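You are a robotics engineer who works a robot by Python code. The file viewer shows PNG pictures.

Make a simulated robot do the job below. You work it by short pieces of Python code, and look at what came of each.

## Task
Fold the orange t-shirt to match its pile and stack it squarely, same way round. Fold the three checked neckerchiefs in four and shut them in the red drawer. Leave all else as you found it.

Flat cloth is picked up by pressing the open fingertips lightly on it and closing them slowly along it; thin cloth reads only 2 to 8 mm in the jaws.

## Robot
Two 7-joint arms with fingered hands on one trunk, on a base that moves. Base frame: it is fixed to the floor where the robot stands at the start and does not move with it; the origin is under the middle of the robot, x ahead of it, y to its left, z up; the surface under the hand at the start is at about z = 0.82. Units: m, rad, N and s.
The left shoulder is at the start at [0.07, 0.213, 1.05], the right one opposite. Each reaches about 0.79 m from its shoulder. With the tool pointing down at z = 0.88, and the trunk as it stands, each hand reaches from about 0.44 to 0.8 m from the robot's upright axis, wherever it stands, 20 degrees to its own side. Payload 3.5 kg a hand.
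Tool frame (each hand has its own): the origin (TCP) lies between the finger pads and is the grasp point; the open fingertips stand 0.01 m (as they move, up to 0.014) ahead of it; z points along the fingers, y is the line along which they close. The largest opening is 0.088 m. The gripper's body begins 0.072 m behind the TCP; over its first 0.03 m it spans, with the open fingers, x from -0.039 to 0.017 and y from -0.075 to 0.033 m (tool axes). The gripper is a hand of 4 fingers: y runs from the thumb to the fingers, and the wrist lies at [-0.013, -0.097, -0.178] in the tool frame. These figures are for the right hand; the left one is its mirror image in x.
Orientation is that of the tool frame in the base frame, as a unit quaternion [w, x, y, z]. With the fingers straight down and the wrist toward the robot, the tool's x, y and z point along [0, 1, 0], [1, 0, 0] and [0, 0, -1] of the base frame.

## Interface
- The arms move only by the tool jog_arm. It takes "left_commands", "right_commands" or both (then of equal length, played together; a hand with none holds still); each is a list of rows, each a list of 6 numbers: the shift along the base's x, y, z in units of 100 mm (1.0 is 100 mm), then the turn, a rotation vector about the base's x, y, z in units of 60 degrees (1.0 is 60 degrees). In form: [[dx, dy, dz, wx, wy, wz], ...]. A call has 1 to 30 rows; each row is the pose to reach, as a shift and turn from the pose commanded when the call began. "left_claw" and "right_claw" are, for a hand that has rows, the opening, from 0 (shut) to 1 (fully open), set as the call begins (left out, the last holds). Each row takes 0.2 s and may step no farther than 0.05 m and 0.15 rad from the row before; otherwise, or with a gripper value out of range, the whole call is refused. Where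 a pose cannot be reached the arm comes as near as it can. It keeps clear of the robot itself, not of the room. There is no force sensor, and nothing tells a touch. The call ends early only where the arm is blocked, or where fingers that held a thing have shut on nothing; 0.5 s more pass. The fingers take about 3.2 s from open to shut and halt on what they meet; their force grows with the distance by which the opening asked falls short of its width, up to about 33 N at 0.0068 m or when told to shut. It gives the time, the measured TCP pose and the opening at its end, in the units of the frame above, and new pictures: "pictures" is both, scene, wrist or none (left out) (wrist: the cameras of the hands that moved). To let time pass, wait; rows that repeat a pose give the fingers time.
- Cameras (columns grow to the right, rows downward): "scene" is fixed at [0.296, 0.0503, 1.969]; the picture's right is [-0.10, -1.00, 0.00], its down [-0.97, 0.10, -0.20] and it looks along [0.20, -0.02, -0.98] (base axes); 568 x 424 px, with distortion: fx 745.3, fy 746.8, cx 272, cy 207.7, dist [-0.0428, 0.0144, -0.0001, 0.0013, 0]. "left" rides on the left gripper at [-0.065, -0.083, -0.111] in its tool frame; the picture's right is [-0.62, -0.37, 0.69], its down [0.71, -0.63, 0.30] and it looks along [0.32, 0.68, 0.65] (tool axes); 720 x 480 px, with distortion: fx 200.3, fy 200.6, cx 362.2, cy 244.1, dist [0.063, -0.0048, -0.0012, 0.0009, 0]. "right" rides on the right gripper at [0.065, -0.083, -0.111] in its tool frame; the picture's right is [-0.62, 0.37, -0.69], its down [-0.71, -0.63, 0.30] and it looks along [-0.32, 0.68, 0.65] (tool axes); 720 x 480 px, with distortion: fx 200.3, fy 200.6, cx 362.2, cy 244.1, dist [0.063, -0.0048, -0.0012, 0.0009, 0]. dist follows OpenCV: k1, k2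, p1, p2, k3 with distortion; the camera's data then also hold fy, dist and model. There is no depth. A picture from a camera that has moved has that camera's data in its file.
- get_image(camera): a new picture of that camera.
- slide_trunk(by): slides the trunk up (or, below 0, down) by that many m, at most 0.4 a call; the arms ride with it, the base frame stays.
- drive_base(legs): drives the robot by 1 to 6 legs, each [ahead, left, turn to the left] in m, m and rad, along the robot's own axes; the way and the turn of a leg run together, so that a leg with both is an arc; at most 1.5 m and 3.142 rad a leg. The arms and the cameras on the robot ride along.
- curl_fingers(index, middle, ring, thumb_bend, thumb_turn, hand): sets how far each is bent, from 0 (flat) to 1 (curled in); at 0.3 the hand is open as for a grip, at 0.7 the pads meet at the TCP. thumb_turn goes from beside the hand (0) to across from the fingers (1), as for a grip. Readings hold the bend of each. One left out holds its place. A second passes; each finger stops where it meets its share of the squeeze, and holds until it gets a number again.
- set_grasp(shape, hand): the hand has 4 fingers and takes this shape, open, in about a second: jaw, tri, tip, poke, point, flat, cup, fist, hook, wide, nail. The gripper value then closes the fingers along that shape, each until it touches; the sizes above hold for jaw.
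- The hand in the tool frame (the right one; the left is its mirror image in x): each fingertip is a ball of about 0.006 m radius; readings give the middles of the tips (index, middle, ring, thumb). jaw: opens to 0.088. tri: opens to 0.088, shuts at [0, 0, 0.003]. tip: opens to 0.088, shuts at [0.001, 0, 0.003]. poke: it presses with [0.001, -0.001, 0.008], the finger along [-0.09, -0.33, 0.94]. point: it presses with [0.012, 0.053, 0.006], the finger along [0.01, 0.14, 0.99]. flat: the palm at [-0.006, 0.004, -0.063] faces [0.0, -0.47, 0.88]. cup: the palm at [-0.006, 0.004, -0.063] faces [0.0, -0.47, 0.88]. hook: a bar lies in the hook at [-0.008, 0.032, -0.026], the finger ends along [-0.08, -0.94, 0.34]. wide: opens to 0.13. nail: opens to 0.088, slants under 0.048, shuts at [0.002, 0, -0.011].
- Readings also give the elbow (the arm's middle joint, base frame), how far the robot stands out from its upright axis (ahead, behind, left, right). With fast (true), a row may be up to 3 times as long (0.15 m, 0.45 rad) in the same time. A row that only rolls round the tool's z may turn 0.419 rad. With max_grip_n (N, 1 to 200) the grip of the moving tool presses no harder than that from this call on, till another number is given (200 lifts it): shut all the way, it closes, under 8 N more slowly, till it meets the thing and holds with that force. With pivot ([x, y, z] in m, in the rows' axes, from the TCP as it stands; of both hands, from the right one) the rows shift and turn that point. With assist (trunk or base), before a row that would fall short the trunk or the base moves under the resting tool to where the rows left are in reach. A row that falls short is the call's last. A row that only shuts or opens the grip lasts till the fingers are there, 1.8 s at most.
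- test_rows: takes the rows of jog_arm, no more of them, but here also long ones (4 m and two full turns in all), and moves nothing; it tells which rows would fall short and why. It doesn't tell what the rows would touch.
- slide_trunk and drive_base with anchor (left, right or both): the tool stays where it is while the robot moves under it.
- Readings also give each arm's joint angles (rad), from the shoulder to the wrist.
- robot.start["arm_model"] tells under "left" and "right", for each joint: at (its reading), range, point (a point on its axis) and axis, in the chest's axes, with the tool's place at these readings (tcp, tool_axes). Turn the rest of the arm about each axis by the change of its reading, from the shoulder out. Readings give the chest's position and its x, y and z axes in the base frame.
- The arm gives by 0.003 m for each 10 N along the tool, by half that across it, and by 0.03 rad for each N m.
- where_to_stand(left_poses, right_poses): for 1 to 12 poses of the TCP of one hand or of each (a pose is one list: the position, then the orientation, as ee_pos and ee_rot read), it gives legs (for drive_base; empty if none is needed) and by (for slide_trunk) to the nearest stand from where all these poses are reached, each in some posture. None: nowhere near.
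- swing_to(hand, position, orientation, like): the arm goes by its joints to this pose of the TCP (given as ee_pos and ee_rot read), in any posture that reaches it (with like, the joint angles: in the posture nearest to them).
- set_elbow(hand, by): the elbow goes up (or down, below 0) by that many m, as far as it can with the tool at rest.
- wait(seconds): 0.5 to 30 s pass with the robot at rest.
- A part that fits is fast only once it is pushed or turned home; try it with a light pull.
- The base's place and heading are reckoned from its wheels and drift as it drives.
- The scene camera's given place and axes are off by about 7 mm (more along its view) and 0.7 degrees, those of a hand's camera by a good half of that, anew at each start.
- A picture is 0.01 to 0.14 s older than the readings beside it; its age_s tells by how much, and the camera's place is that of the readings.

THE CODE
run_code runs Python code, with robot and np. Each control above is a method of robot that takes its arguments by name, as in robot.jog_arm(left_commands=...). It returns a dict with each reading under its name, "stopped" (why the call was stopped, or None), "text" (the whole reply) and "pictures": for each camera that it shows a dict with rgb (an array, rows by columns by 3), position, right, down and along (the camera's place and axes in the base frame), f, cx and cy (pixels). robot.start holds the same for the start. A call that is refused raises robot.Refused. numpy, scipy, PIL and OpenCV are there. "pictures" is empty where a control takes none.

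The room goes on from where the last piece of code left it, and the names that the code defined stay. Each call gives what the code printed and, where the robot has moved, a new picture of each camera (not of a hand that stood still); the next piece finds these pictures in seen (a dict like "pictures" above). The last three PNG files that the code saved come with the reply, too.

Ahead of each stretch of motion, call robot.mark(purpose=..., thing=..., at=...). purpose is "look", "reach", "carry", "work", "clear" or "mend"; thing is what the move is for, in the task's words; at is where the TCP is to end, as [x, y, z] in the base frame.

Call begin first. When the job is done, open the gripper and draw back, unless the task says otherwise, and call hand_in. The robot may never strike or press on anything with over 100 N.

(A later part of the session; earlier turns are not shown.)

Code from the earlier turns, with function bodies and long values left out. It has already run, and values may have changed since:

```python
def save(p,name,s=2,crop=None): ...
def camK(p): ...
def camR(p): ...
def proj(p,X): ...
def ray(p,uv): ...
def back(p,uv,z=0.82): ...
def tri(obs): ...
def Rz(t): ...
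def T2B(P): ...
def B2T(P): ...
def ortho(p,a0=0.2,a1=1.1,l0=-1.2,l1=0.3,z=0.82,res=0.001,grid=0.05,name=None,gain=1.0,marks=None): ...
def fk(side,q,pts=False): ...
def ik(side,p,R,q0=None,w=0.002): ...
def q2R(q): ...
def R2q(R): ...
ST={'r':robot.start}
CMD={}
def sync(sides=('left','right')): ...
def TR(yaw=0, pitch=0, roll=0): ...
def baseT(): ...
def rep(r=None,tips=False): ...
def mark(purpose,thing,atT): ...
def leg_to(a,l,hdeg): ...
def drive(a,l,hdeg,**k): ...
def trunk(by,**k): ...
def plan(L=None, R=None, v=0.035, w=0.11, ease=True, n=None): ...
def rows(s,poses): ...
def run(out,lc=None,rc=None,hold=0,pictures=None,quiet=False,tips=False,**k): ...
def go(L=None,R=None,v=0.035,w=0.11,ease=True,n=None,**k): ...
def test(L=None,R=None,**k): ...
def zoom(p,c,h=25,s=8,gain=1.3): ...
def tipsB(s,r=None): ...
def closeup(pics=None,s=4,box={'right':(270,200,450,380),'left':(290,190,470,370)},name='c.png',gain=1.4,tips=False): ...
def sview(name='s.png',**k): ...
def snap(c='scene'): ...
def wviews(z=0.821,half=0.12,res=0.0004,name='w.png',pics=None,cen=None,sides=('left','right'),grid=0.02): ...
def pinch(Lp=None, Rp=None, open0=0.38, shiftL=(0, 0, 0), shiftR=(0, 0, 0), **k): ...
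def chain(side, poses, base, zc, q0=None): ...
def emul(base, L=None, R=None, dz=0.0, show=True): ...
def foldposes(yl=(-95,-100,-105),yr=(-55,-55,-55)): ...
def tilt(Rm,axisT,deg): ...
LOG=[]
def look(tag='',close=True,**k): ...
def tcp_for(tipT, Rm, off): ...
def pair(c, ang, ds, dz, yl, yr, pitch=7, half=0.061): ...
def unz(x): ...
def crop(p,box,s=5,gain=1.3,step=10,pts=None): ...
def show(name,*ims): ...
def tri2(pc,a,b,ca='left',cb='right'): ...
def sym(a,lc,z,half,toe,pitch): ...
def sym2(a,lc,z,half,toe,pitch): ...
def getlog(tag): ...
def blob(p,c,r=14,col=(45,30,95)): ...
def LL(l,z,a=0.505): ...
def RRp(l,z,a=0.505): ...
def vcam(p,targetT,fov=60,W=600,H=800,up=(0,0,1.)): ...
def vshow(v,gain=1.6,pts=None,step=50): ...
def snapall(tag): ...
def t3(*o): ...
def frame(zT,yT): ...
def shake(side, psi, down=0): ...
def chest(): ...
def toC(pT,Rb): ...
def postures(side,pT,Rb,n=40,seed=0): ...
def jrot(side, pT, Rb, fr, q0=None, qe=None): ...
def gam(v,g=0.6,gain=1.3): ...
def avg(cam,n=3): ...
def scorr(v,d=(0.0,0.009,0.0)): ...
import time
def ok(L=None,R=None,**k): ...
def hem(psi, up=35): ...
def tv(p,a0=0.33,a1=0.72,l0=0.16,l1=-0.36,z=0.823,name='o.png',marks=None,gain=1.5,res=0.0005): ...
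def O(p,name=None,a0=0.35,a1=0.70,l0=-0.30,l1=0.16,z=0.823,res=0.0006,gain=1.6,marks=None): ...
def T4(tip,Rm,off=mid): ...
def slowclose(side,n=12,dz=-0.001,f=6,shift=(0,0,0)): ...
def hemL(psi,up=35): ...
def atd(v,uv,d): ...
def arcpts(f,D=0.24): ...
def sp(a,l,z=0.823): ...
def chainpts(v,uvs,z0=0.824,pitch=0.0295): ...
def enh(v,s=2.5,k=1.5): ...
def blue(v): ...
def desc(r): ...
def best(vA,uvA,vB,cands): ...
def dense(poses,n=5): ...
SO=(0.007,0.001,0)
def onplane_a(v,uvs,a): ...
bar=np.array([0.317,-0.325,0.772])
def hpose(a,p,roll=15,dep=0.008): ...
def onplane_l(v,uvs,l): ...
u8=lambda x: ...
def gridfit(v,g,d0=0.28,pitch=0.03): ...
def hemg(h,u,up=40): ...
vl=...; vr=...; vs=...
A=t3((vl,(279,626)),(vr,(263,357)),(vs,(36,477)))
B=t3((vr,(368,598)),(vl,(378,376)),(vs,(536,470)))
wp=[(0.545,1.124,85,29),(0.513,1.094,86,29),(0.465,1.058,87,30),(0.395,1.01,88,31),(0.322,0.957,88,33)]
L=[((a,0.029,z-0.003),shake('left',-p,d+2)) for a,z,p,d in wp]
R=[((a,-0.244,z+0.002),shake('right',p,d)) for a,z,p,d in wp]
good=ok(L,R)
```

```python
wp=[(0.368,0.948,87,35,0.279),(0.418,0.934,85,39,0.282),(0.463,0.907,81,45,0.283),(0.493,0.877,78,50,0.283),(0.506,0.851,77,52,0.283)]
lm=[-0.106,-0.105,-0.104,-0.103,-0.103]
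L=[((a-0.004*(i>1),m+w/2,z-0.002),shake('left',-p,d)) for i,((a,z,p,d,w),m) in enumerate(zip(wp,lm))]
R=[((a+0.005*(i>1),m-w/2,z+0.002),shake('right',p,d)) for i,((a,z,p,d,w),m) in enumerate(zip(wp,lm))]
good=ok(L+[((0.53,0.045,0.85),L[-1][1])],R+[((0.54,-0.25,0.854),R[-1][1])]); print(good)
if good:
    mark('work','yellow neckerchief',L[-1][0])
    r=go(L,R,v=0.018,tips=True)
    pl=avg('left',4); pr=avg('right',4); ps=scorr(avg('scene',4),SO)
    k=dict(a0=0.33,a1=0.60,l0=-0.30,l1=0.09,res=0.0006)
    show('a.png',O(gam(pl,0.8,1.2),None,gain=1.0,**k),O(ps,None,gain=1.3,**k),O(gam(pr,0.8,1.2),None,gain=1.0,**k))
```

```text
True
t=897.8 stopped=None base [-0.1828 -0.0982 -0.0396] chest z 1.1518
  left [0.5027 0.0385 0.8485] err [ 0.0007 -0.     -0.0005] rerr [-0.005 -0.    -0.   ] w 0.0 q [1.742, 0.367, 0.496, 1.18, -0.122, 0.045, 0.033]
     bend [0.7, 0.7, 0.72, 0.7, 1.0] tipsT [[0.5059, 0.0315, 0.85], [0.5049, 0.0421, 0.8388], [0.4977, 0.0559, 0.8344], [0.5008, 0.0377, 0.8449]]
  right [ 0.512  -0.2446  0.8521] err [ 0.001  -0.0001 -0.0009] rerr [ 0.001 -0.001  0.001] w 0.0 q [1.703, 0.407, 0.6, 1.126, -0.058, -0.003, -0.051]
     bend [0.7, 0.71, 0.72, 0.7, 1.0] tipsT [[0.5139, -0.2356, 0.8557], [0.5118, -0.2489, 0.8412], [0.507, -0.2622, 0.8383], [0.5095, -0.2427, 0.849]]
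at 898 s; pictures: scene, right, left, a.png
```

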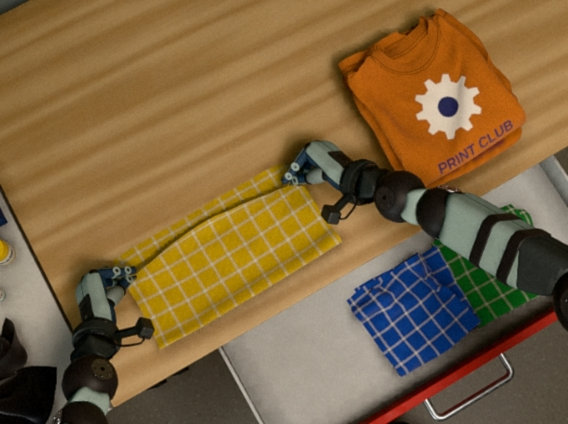

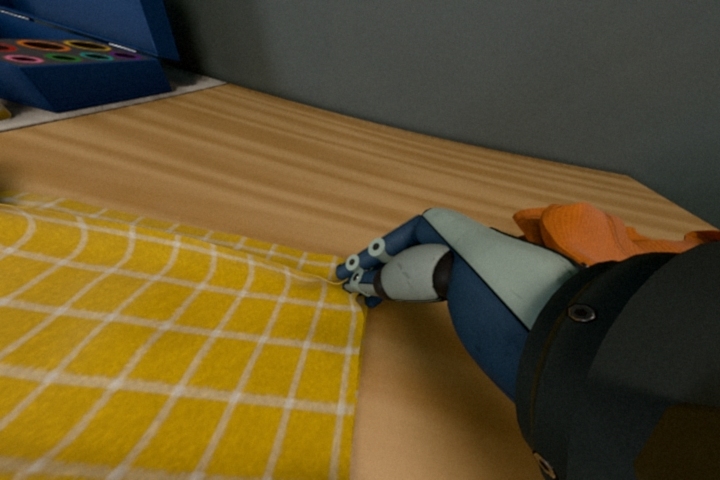

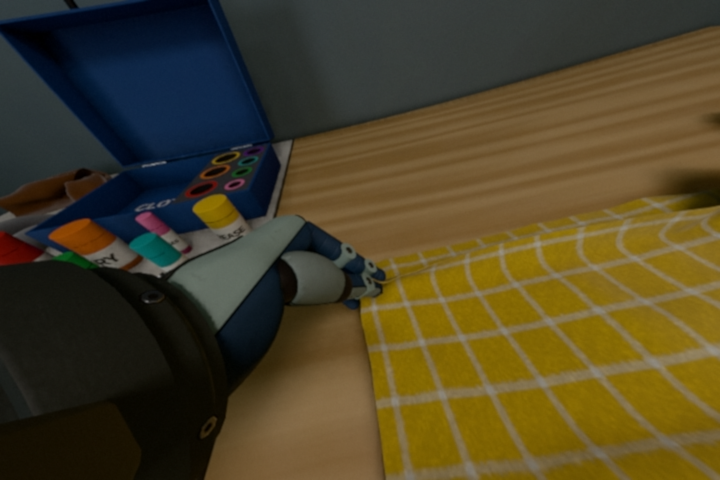

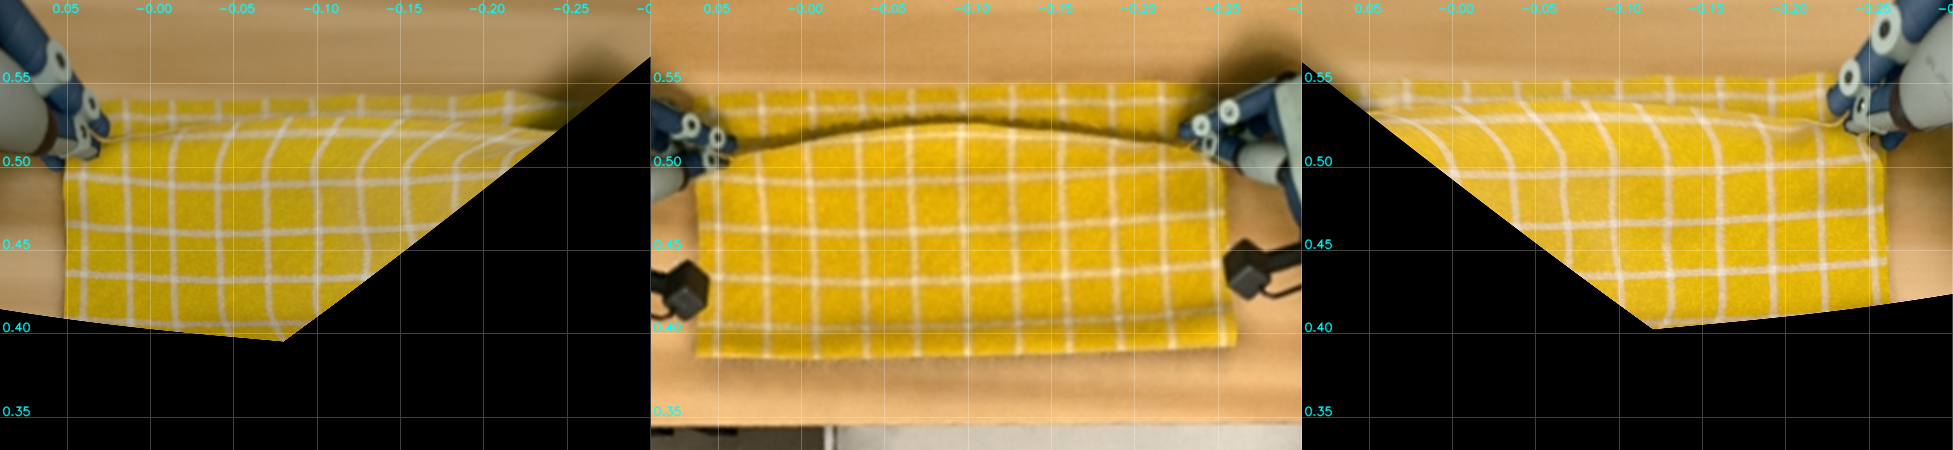

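```python
RLc=CMD['left'][1]; RRc=CMD['right'][1]
mark('work','yellow neckerchief',(0.514,0.039,0.847))
r=go([((0.514,0.039,0.847),RLc)],[((0.523,-0.245,0.851),RRc)],n=3,ease=False,quiet=True)
mark('clear','yellow neckerchief',(0.50,0.06,0.93))
r=go([((0.532,0.043,0.849),RLc)],[((0.543,-0.25,0.853),RRc)],n=7,ease=False,lc=0.45,rc=0.45,quiet=True)
r=go([((0.536,0.062,0.868),RLc),((0.51,0.07,0.925),shake('left',-78,58))],[((0.547,-0.27,0.872),RRc),((0.51,-0.275,0.935),shake('right',80,62))],v=0.025)
pl=avg('left',4); pr=avg('right',4); ps=scorr(avg('scene',4),SO)
k=dict(a0=0.33,a1=0.60,l0=-0.30,l1=0.09,res=0.0006)
show('a.png',O(gam(pl,0.8,1.2),None,gain=1.0,**k),O(ps,None,gain=1.3,**k),O(gam(pr,0.8,1.2),None,gain=1.0,**k))
```

```text
t=903.4 stopped=None base [-0.1828 -0.0982 -0.0396] chest z 1.1516
  left [0.5111 0.0706 0.9237] err [ 0.0011  0.0006 -0.0013] rerr [-0.001 -0.001  0.004] w 0.0393 q [1.97, 0.379, 0.428, 1.243, 0.002, -0.093, 0.038]
  right [ 0.5111 -0.2755  0.9339] err [ 0.0011 -0.0005 -0.0011] rerr [ 0.004  0.003 -0.001] w 0.0401 q [1.972, 0.414, 0.538, 1.218, 0.14, -0.152, -0.101]
at 903 s; pictures: scene, right, left, a.png
```

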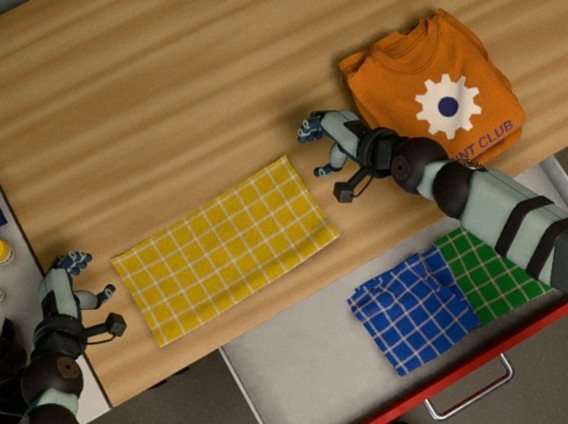

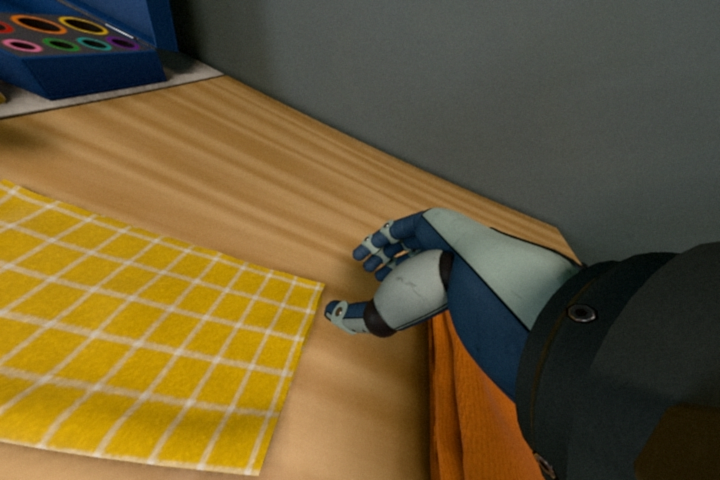

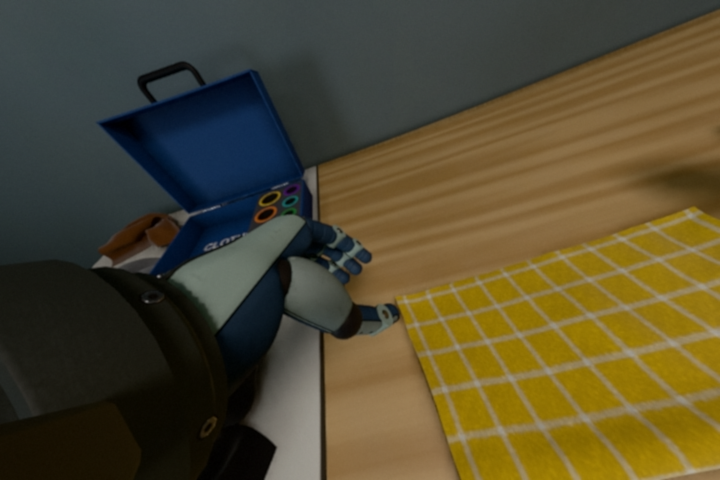

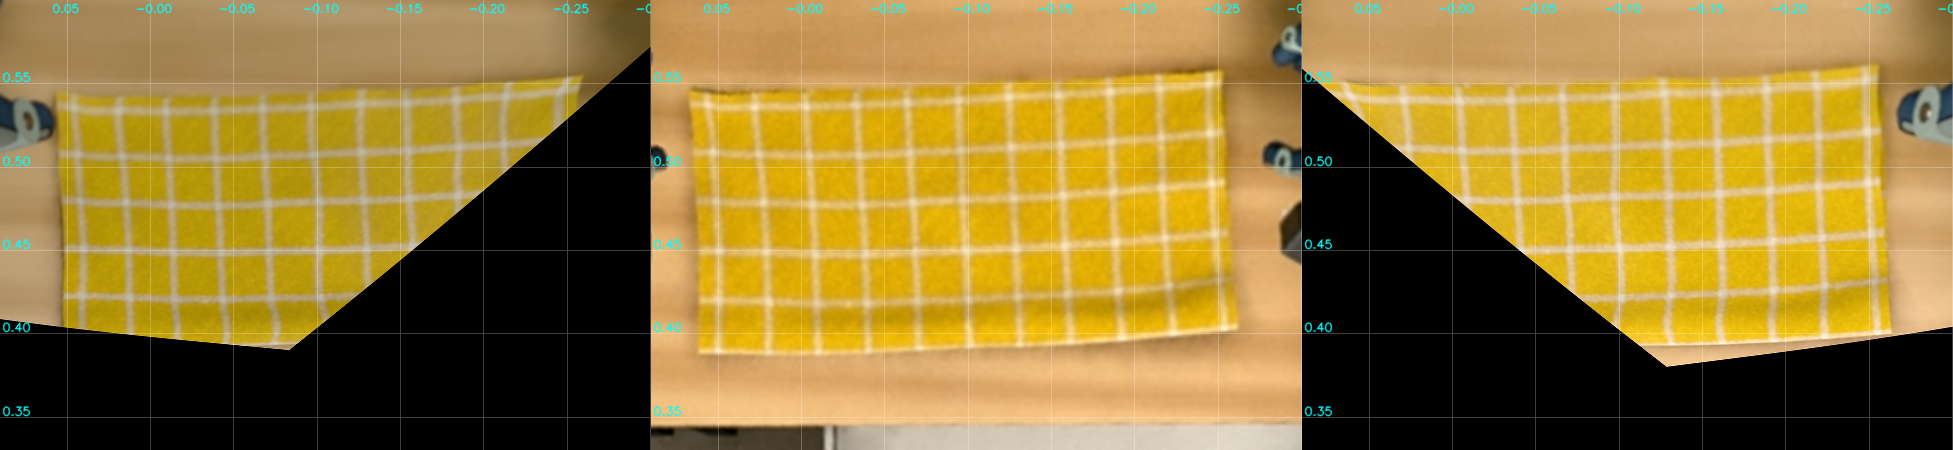

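```python
PG=TR(92,0,-8)
R=[((0.485,-0.19,0.925),TR(70,2,-14)),((0.468,-0.105,0.885),TR(90,0,-9)),((0.467,-0.101,0.858),PG)]
cur=CMD['right'][1]; print(np.round(B2T(cur[:,2]),2),np.round(B2T(cur[:,1]),2))
Rs=jrot('right',R[-1][0],PG,[0.5,0.9]); 
for Rm in Rs: print(np.round(B2T(Rm[:,2]),2),np.round(B2T(Rm[:,1]),2))
R=[((0.485,-0.20,0.925),Rs[0]),((0.469,-0.112,0.888),Rs[1]),((0.467,-0.101,0.858),PG)]
good=ok(None,R+[((0.467,-0.101,0.83),PG)]); print(good)
if good:
    mark('reach','yellow neckerchief',(0.467,-0.101,0.831))
    r=go(None,R,v=0.028,rc=0.72,tips=True)
    pl=avg('left',4); pr=avg('right',4); ps=scorr(avg('scene',4),SO)
    k=dict(a0=0.36,a1=0.58,l0=-0.27,l1=0.07,res=0.00055)
    show('a.png',O(gam(pl,0.8,1.2),None,gain=1.0,**k),O(ps,None,gain=1.3,**k),O(gam(pr,0.8,1.2),None,gain=1.0,**k))
```

```text
[ 0.08  0.46 -0.88] [ 0.98 -0.17  0.  ]
right qe [ 1.45 -0.14  0.64  0.2   0.   -1.1  -1.65]
[-0.06  0.09 -0.99] [0.77 0.63 0.01]
[ 0.09 -0.02 -1.  ] [ 0.15  0.99 -0.  ]
right hand would fall short: row 20, 21, 22 (row 20: the arm is stretched; short by 0.013 m and 0.035 rad; the last pose is in reach with the trunk moved by -0.05 m; with assist the robot looks for a place from which the rows are in reach)
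False
at 903 s; pictures: scene
```

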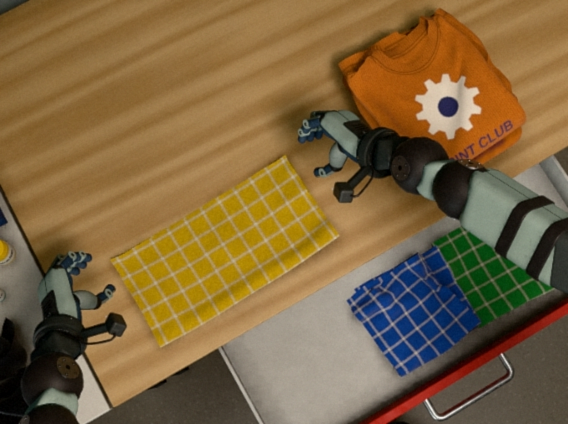

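```python
print(bar)
b=baseT(); cur=(B2T(CMD['right'][0]),CMD['right'][1])
for zc in (1.152,1.12,1.10,1.08,1.06):
    for roll in (-5,-10):
        PG=TR(92,0,roll)
        path=[cur,((0.467,-0.101,0.86),PG),((0.467,-0.101,0.83),PG)]
        e,m,Qq=chain('right',dense(path,8),b,zc)
        path2=[path[-1],((0.44,-0.1,1.0),TR(92,3,-3)),((0.245,-0.04,0.92),TR(90,15)),((0.245,-0.10,0.82),TR(90,22)),((0.245,-0.19,0.757),TR(90,25))]
        e2,m2,Q2=chain('right',dense(path2,6),b,zc,Qq[-1])
        print(zc,roll,round(e,4),round(m,2),Qq[-1].round(2),'|',round(e2,4),round(m2,2),Q2[-1].round(2))
```

```text
[ 0.317 -0.325  0.772]
1.152 -5 0.0142 0.16 [ 1.4  -0.13  0.64  0.2   0.   -1.07 -1.66] | 0.0896 0.02 [ 0.84  0.19  0.97  0.05 -1.45 -1.35 -0.84]
1.152 -10 0.0037 0.16 [ 1.4  -0.13  0.65  0.2   0.   -1.03 -1.71] | 0.0896 0.02 [ 0.84  0.19  0.97  0.05 -1.45 -1.35 -0.84]
1.12 -5 0.0093 0.16 [ 1.46 -0.13  0.64  0.2   0.   -1.12 -1.62] | 0.0939 0.02 [ 0.88  0.17  1.21  0.05 -1.45 -1.62 -0.78]
1.12 -10 0.0001 0.21 [ 1.46 -0.11  0.52  0.24 -0.24 -1.05 -1.44] | 0.0 0.35 [ 1.66  0.52  0.3   1.57 -0.71 -0.49 -1.75]
1.1 -5 0.0068 0.16 [ 1.49 -0.13  0.64  0.2   0.   -1.16 -1.6 ] | 0.0965 0.02 [ 0.91  0.15  1.36  0.05 -1.45 -1.78 -0.73]
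1.1 -10 0.0001 0.31 [ 1.54 -0.08  0.46  0.35 -0.35 -1.01 -1.32] | 0.0 0.35 [ 1.74  0.48  0.22  1.62 -0.77 -0.47 -1.7 ]
1.08 -5 0.0049 0.16 [ 1.52 -0.13  0.64  0.2   0.   -1.19 -1.57] | 0.0987 0.02 [ 0.94  0.13  1.51  0.05 -1.45 -1.94 -0.68]
1.08 -10 0.0 0.34 [ 1.61 -0.07  0.44  0.42 -0.38 -0.99 -1.28] | 0.0 0.36 [ 1.81  0.5   0.22  1.68 -0.75 -0.47 -1.7 ]
1.06 -5 0.0034 0.16 [ 1.56 -0.14  0.64  0.2   0.   -1.23 -1.55] | 0.1009 0.02 [ 0.98  0.12  1.54  0.05 -1.45 -1.99 -0.63]
1.06 -10 0.0 0.35 [ 1.67 -0.06  0.44  0.47 -0.39 -0.99 -1.25] | 0.0 0.36 [ 1.88  0.53  0.23  1.73 -0.7  -0.49 -1.7 ]
at 903 s; pictures: none, as the robot has not moved
```

```python
for a,roll,yaw in [(0.458,-10,91),(0.455,-10,91),(0.455,-12,90),(0.45,-10,90)]:
    PG=TR(yaw,0,roll)
    Rs=jrot('right',(a,-0.101,0.858),PG,[0.5,0.9])
    R=[((0.48,-0.20,0.925),Rs[0]),((a+0.002,-0.112,0.888),Rs[1]),((a,-0.101,0.858),PG),((a,-0.101,0.829),PG)]
    rest=[((a-0.003,-0.1,0.88),PG),((0.42,-0.1,1.0),TR(91,3,-5)),((0.245,-0.04,0.93),TR(90,15)),((0.245,-0.10,0.82),TR(90,22)),((0.245,-0.19,0.757),TR(90,25))]
    print(a,roll,ok(None,R),ok(None,R+rest))
```

```text
right qe [ 1.58 -0.07  0.31  0.48 -0.5  -0.84 -1.18]
0.458 -10 True True
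right qe [ 1.64 -0.02  0.54  0.66 -0.16 -0.82 -1.51]
0.455 -10 True True
right qe [ 1.68 -0.04  0.35  0.71 -0.39 -0.71 -1.3 ]
0.455 -12 True True
right qe [ 1.66 -0.07  0.25  0.64 -0.53 -0.73 -1.15]
0.45 -10 True True
at 903 s; pictures: scene
```

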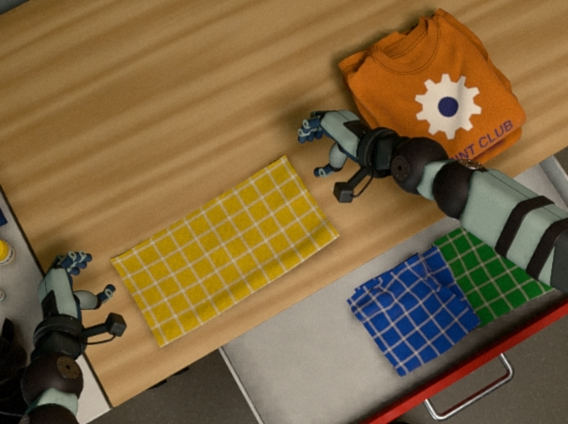

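```python
a=0.457; PG=TR(91,0,-10)
Rs=jrot('right',(a,-0.101,0.858),PG,[0.5,0.9])
R=[((0.478,-0.20,0.925),Rs[0]),((a+0.001,-0.112,0.888),Rs[1]),((a,-0.101,0.852),PG)]
mark('reach','yellow neckerchief',(a,-0.101,0.831))
r=go(None,R,v=0.028,rc=0.72,tips=True)
pl=avg('left',4); pr=avg('right',4); ps=scorr(avg('scene',4),SO)
k=dict(a0=0.36,a1=0.58,l0=-0.27,l1=0.07,res=0.00055)
show('a.png',O(gam(pl,0.8,1.2),None,gain=1.0,**k),O(ps,None,gain=1.3,**k),O(gam(pr,0.8,1.2),None,gain=1.0,**k))
tp=B2T(tipsB('right'))
show('b.png',vshow(gam(enh(vcam(pr,(a,-0.101,0.83),55,900,700),3),0.8,1.3),1.0,np.vstack([tp,[(x,-0.101,0.824) for x in (0.40,0.43,0.46,0.49,0.52)]])),vshow(gam(enh(vcam(pl,(a,-0.101,0.83),40,900,700),3),0.8,1.3),1.0,np.vstack([tp,[(x,-0.101,0.824) for x in (0.40,0.43,0.46,0.49,0.52)]])))
```

```text
right qe [ 1.59 -0.07  0.31  0.5  -0.5  -0.83 -1.18]
t=908.7 stopped=None base [-0.1828 -0.0982 -0.0396] chest z 1.1513
  left [0.5108 0.0709 0.924 ] err [ 0.0008  0.0009 -0.001 ] rerr [-0.001 -0.001  0.004] w 0.0393 q [1.97, 0.377, 0.429, 1.243, 0.002, -0.093, 0.038]
     bend [0.51, 0.52, 0.52, 0.53, 1.0] tipsT [[0.5371, 0.071, 0.924], [0.5344, 0.0814, 0.916], [0.5317, 0.0956, 0.9123], [0.4846, 0.0641, 0.9229]]
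  right [ 0.4584 -0.1013  0.8518] err [ 0.0014 -0.0003 -0.0002] rerr [0.001 0.002 0.002] w 0.0605 q [1.587, -0.059, 0.337, 0.525, -0.468, -0.829, -1.23]
     bend [0.42, 0.42, 0.41, 0.43, 0.99] tipsT [[0.4532, -0.0642, 0.8486], [0.4666, -0.0643, 0.8507], [0.4798, -0.0629, 0.8555], [0.4599, -0.1403, 0.8492]]
at 909 s; pictures: scene, right, a.png, b.png
```

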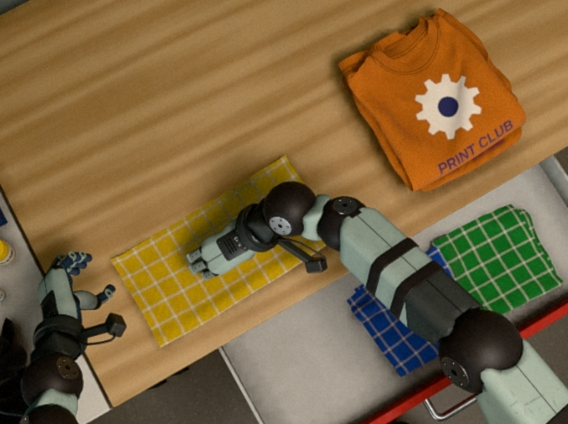

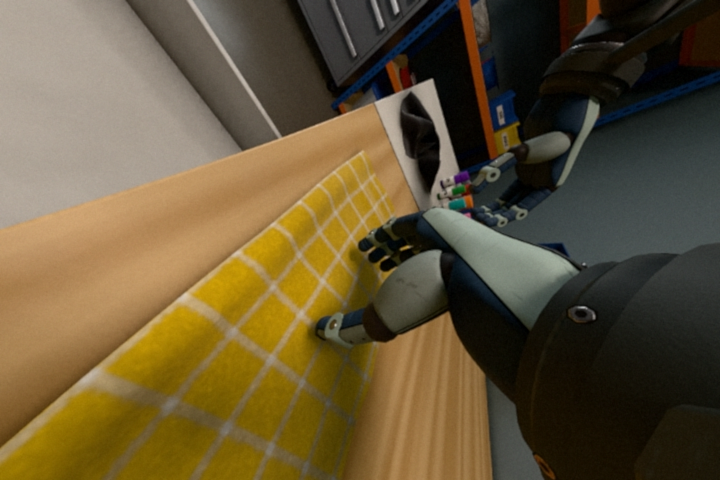

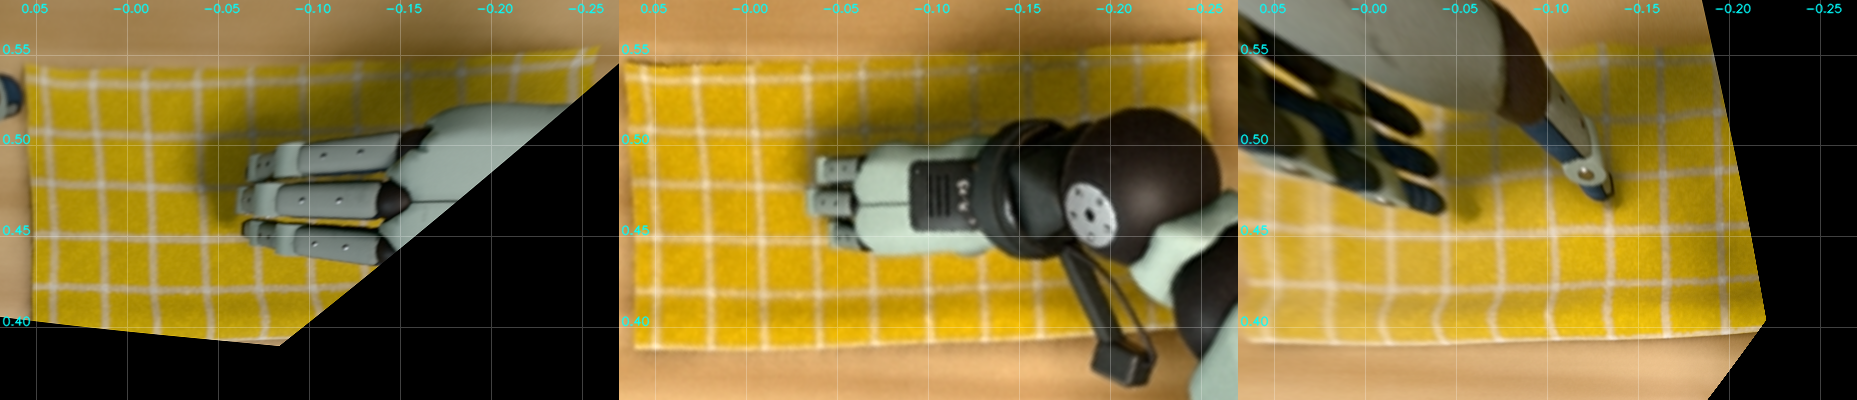

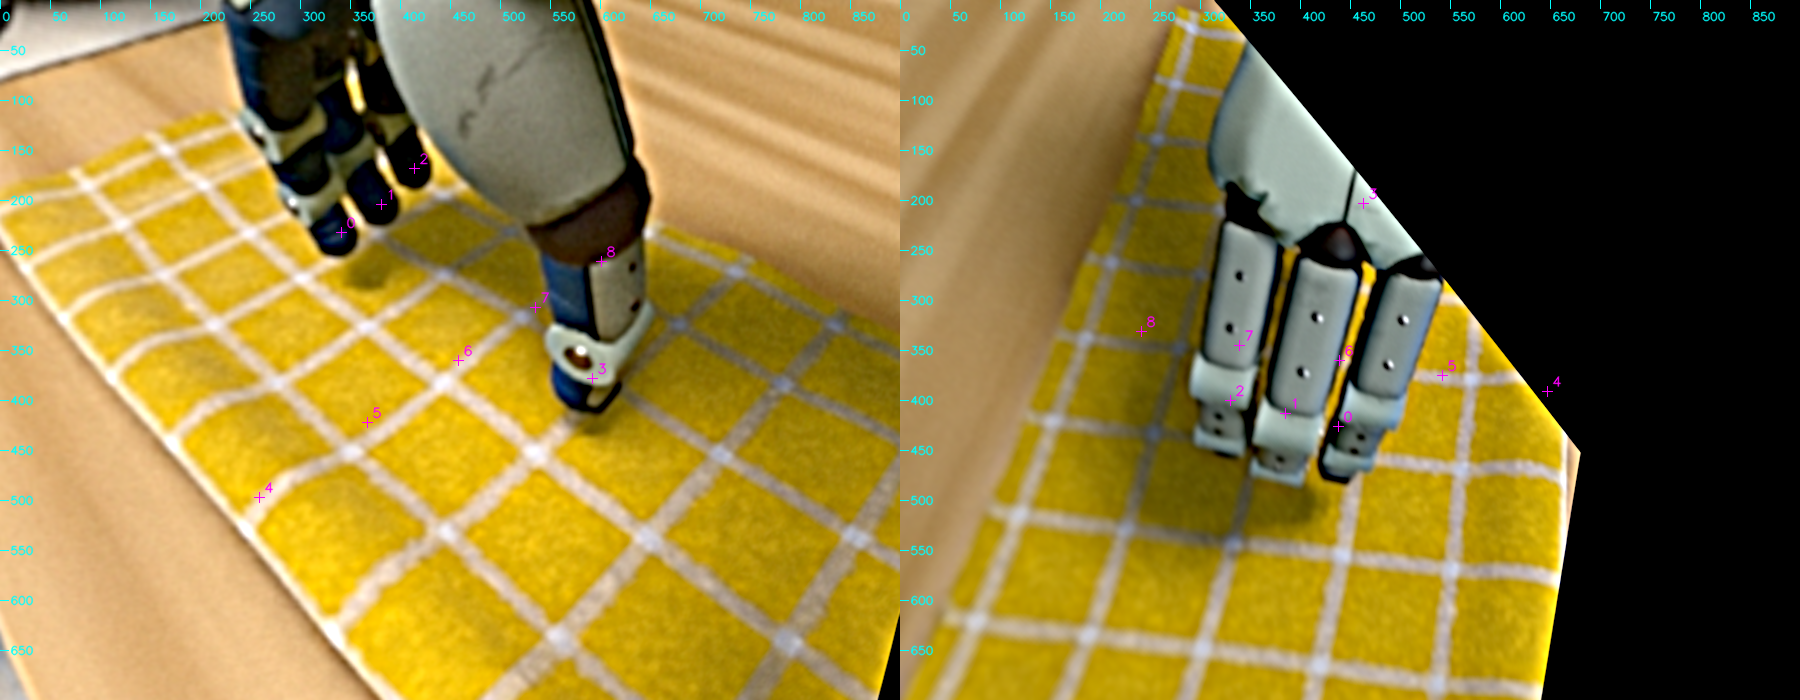

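```python
mark('reach','yellow neckerchief',(a,-0.102,0.831))
r=go(None,[((a,-0.102,0.831),PG)],v=0.012,tips=True)
pr1=avg('right',3)
r=slowclose('right',n=14,dz=0.0,f=14)
pr2=avg('right',3)
mark('work','yellow neckerchief',(a-0.002,-0.102,0.885))
r=go(None,[((a-0.002,-0.102,0.885),PG)],v=0.018)
pl=avg('left',4); pr=avg('right',4); ps=scorr(avg('scene',4),SO)
show('a.png',*[vshow(gam(enh(vcam(p,(a,-0.101,z),f,650,650),3),0.8,1.3),1.0) for p,z,f in((pr1,0.83,50),(pr2,0.84,50),(pr,0.86,70))])
show('b.png',vshow(gam(enh(vcam(pl,(a,-0.08,0.85),60,900,700),3),0.8,1.3),1.0),O(ps,None,0.33,0.60,-0.30,0.09,res=0.0005,gain=1.3))
```

```text
t=909.8 stopped=None base [-0.1829 -0.0983 -0.0396] chest z 1.1514
  left [0.5099 0.0704 0.9246] err [-0.0001  0.0004 -0.0004] rerr [-0.002 -0.002  0.002] w 0.0393 q [1.969, 0.377, 0.429, 1.239, 0.002, -0.094, 0.038]
     bend [0.51, 0.52, 0.52, 0.53, 1.0] tipsT [[0.5362, 0.0704, 0.9246], [0.5336, 0.0809, 0.9166], [0.5308, 0.0951, 0.9129], [0.4838, 0.0637, 0.9234]]
  right [ 0.4586 -0.1019  0.8347] err [0.0016 0.0001 0.0037] rerr [ 0.01  -0.002  0.003] w 0.0603 q [1.504, -0.066, 0.372, 0.428, -0.443, -0.86, -1.272]
     bend [0.42, 0.42, 0.41, 0.43, 0.99] tipsT [[0.4534, -0.0647, 0.8318], [0.4668, -0.0648, 0.834], [0.4799, -0.0635, 0.8388], [0.4602, -0.1408, 0.8317]]
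t=915.9 stopped=None base [-0.1828 -0.0982 -0.0396] chest z 1.1513
  left [0.5101 0.0707 0.9245] err [ 0.0001  0.0007 -0.0005] rerr [-0.002 -0.002  0.002] w 0.0393 q [1.969, 0.377, 0.429, 1.239, 0.002, -0.094, 0.038]
     bend [0.51, 0.52, 0.52, 0.53, 1.0] tipsT [[0.5364, 0.0708, 0.9245], [0.5337, 0.0813, 0.9165], [0.531, 0.0955, 0.9128], [0.4839, 0.064, 0.9233]]
  right [ 0.4592 -0.1013  0.8352] err [0.0022 0.0007 0.0042] rerr [ 0.006 -0.003  0.002] w 0.0042 q [1.508, -0.07, 0.368, 0.428, -0.44, -0.86, -1.271]
     bend [0.63, 0.72, 0.71, 0.68, 1.0] tipsT [[0.4541, -0.087, 0.8324], [0.4711, -0.1028, 0.8337], [0.4821, -0.0991, 0.8394], [0.4566, -0.1062, 0.8337]]
t=918.1 stopped=None base [-0.1828 -0.0982 -0.0396] chest z 1.1513
  left [0.5106 0.0707 0.924 ] err [ 0.0006  0.0007 -0.001 ] rerr [-0.001 -0.001  0.004] w 0.0393 q [1.972, 0.377, 0.429, 1.243, 0.002, -0.093, 0.038]
  right [ 0.4557 -0.1023  0.8845] err [ 0.0007 -0.0003 -0.0005] rerr [0.001 0.002 0.004] w 0.0027 q [1.712, -0.044, 0.302, 0.665, -0.508, -0.791, -1.18]
at 918 s; pictures: scene, right, a.png, b.png
```

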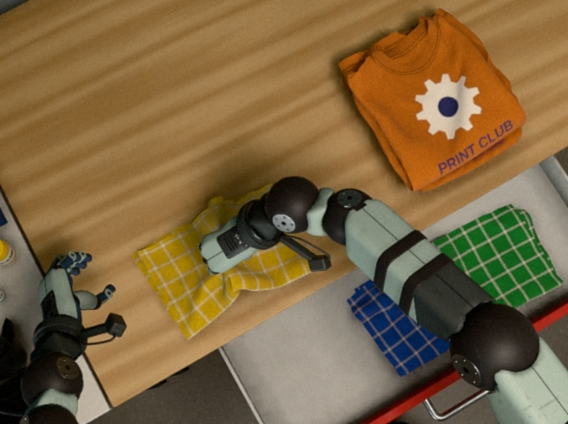

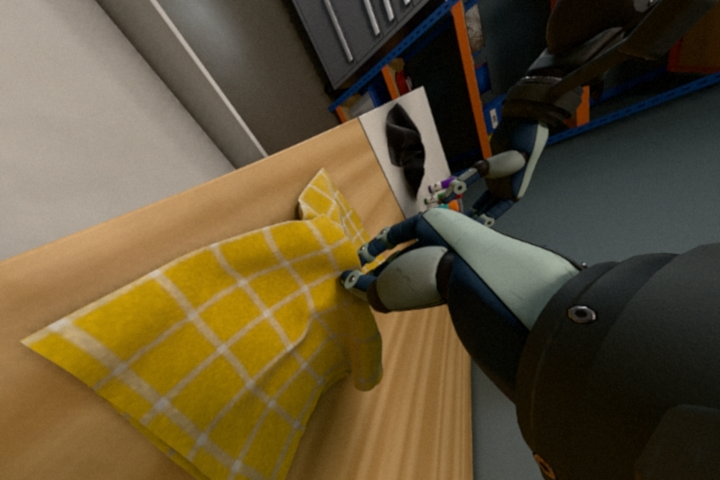

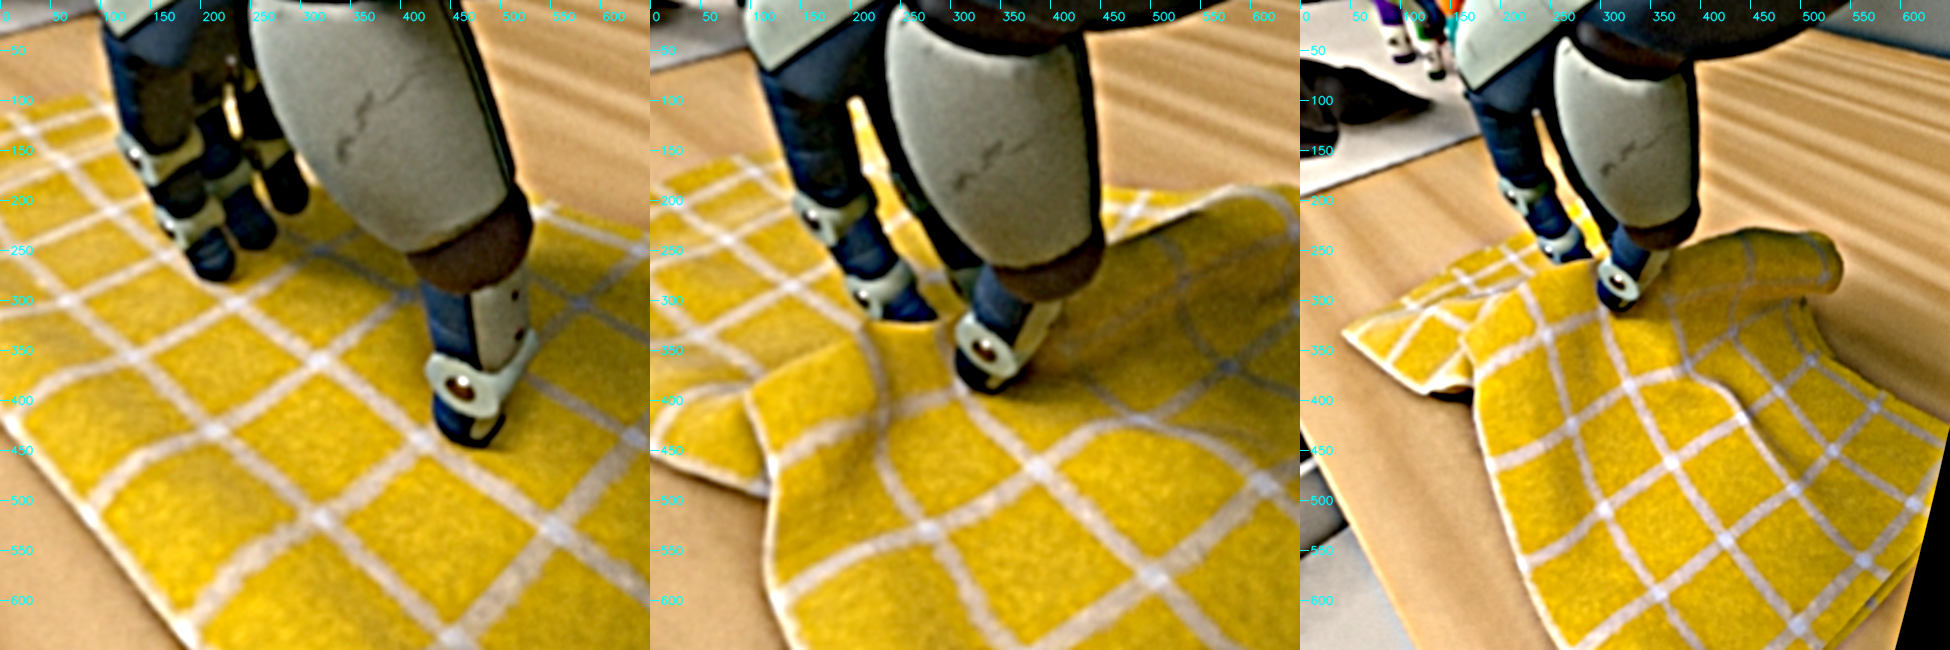

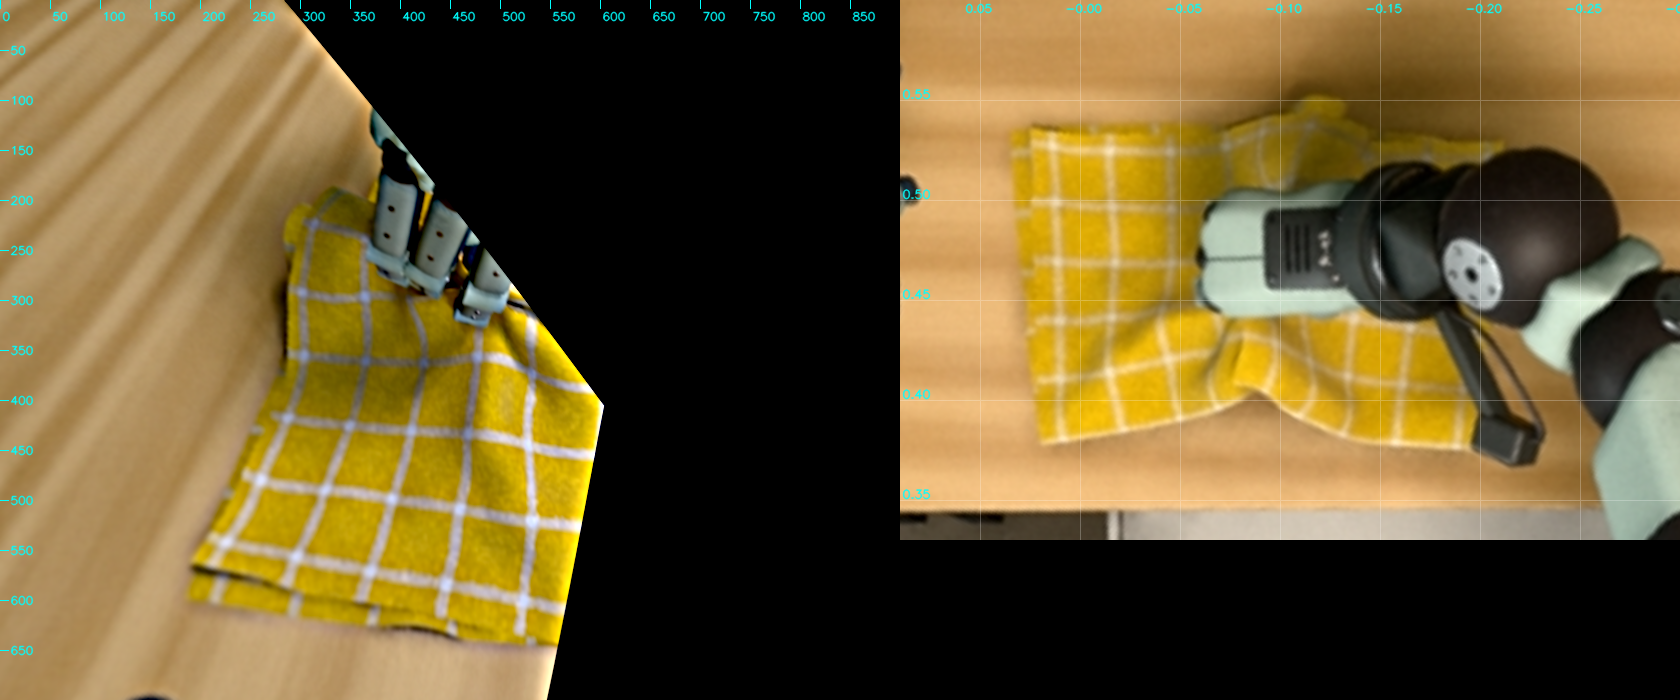

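```python
pl=avg('left',6); pr=avg('right',6); ps=scorr(avg('scene',5),SO)
c=(0.53,-0.11,0.865)
vl=vcam(pl,c,28,650,700); vr=vcam(pr,c,42,650,700); vs=vcam(ps,c,6,650,700,up=(1,0,0))
show('a.png',vshow(gam(enh(vl,3),0.7,1.5),1.0),vshow(gam(enh(vr,3),0.7,1.4),1.0),vshow(gam(enh(vs,3),0.7,1.3),1.0))
rep(tips=True)
```

```text
t=918.1 stopped=None base [-0.1828 -0.0982 -0.0396] chest z 1.1513
  left [0.5106 0.0707 0.924 ] err [ 0.0006  0.0007 -0.001 ] rerr [-0.001 -0.001  0.004] w 0.0393 q [1.972, 0.377, 0.429, 1.243, 0.002, -0.093, 0.038]
     bend [0.51, 0.52, 0.52, 0.53, 1.0] tipsT [[0.5369, 0.0708, 0.924], [0.5342, 0.0813, 0.916], [0.5315, 0.0955, 0.9123], [0.4845, 0.064, 0.9229]]
  right [ 0.4557 -0.1023  0.8845] err [ 0.0007 -0.0003 -0.0005] rerr [0.001 0.002 0.004] w 0.0027 q [1.712, -0.044, 0.302, 0.665, -0.508, -0.791, -1.18]
     bend [0.65, 0.72, 0.71, 0.71, 1.0] tipsT [[0.4519, -0.09, 0.8822], [0.4676, -0.1039, 0.8829], [0.478, -0.1009, 0.8875], [0.4518, -0.1048, 0.8837]]
at 918 s; pictures: a.png
```

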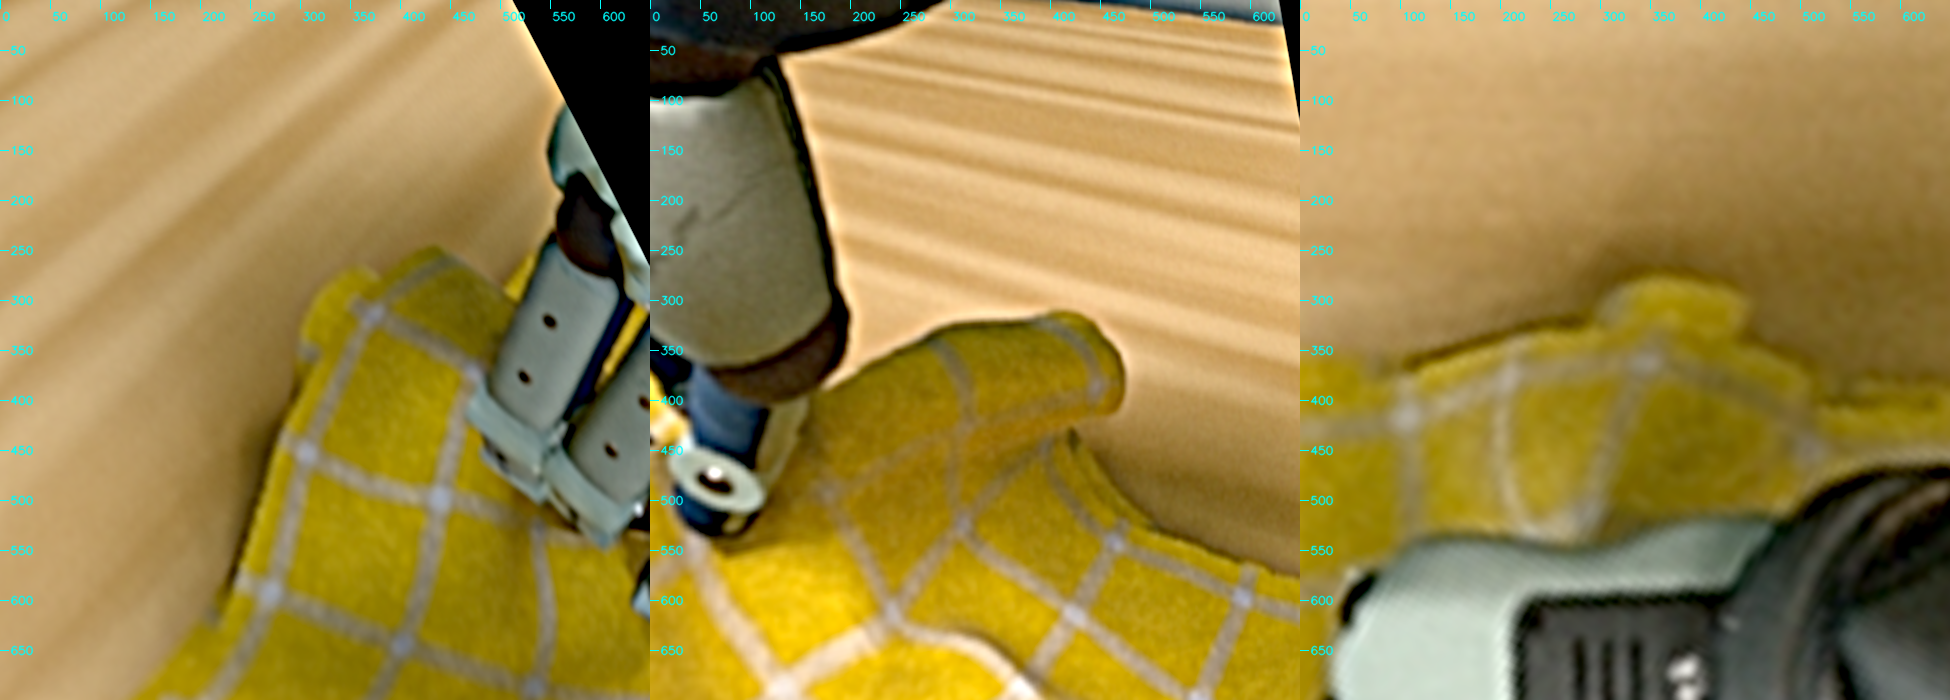

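```python
print('lower bump'); t3((vl,(360,268)),(vs,(440,310))); t3((vl,(315,300)),(vs,(360,278))); t3((vl,(302,335)),(vs,(305,305)))
print('top'); t3((vl,(375,316)),(vs,(352,360))); t3((vl,(305,452)),(vs,(210,380))); t3((vr,(450,388)),(vs,(508,452)))
print(B2T(pl['position']),B2T(pr['position']))
```

```text
lower bump
[ 0.535  -0.1297  0.8696] [0.0011 0.0011] dist to hands [0.209 0.085]
[ 0.5391 -0.1166  0.8695] [0.0025 0.0025] dist to hands [0.197 0.086]
[ 0.5352 -0.1071  0.8694] [0.0017 0.0017] dist to hands [0.188 0.081]
top
[ 0.5243 -0.1149  0.8736] [0.0021 0.0021] dist to hands [0.193 0.071]
[ 0.5248 -0.0912  0.8572] [0.0016 0.0016] dist to hands [0.176 0.075]
[ 0.5113 -0.1431  0.8771] [0.0032 0.0032] dist to hands [0.219 0.069]
[0.4286 0.0569 1.0523] [ 0.3733 -0.1881  0.984 ]
at 918 s; pictures: none, as the robot has not moved
```

```python
mark('work','yellow neckerchief',(0.445,-0.102,0.94))
r=go(None,[((0.447,-0.102,0.94),TR(91,0,-7))],v=0.018,tips=True)
pl=avg('left',4); pr=avg('right',4); ps=scorr(avg('scene',4),SO)
c=(0.47,-0.10,0.88)
vl=vcam(pl,c,55,650,700); vr=vcam(pr,c,85,650,700); vs=vcam(ps,c,12,650,700,up=(1,0,0))
show('a.png',vshow(gam(enh(vl,3),0.7,1.5),1.0),vshow(gam(enh(vr,3),0.7,1.4),1.0),vshow(gam(enh(vs,3),0.7,1.3),1.0))
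```

```text
t=919.3 stopped=None base [-0.1828 -0.0982 -0.0396] chest z 1.1513
  left [0.5106 0.0708 0.9241] err [ 0.0006  0.0008 -0.0009] rerr [-0.002 -0.002  0.002] w 0.0393 q [1.97, 0.377, 0.429, 1.243, 0.002, -0.093, 0.038]
     bend [0.51, 0.52, 0.52, 0.53, 1.0] tipsT [[0.5369, 0.0709, 0.9241], [0.5342, 0.0814, 0.9161], [0.5315, 0.0956, 0.9124], [0.4844, 0.0641, 0.9229]]
  right [ 0.4479 -0.1019  0.9396] err [ 0.0009  0.0001 -0.0004] rerr [-0.006  0.002  0.003] w 0.0027 q [1.831, -0.03, 0.335, 0.717, -0.517, -0.894, -1.1]
     bend [0.65, 0.72, 0.71, 0.71, 1.0] tipsT [[0.444, -0.0895, 0.9374], [0.4597, -0.1034, 0.9374], [0.4703, -0.1004, 0.9414], [0.444, -0.1043, 0.939]]
at 920 s; pictures: scene, right, a.png
```

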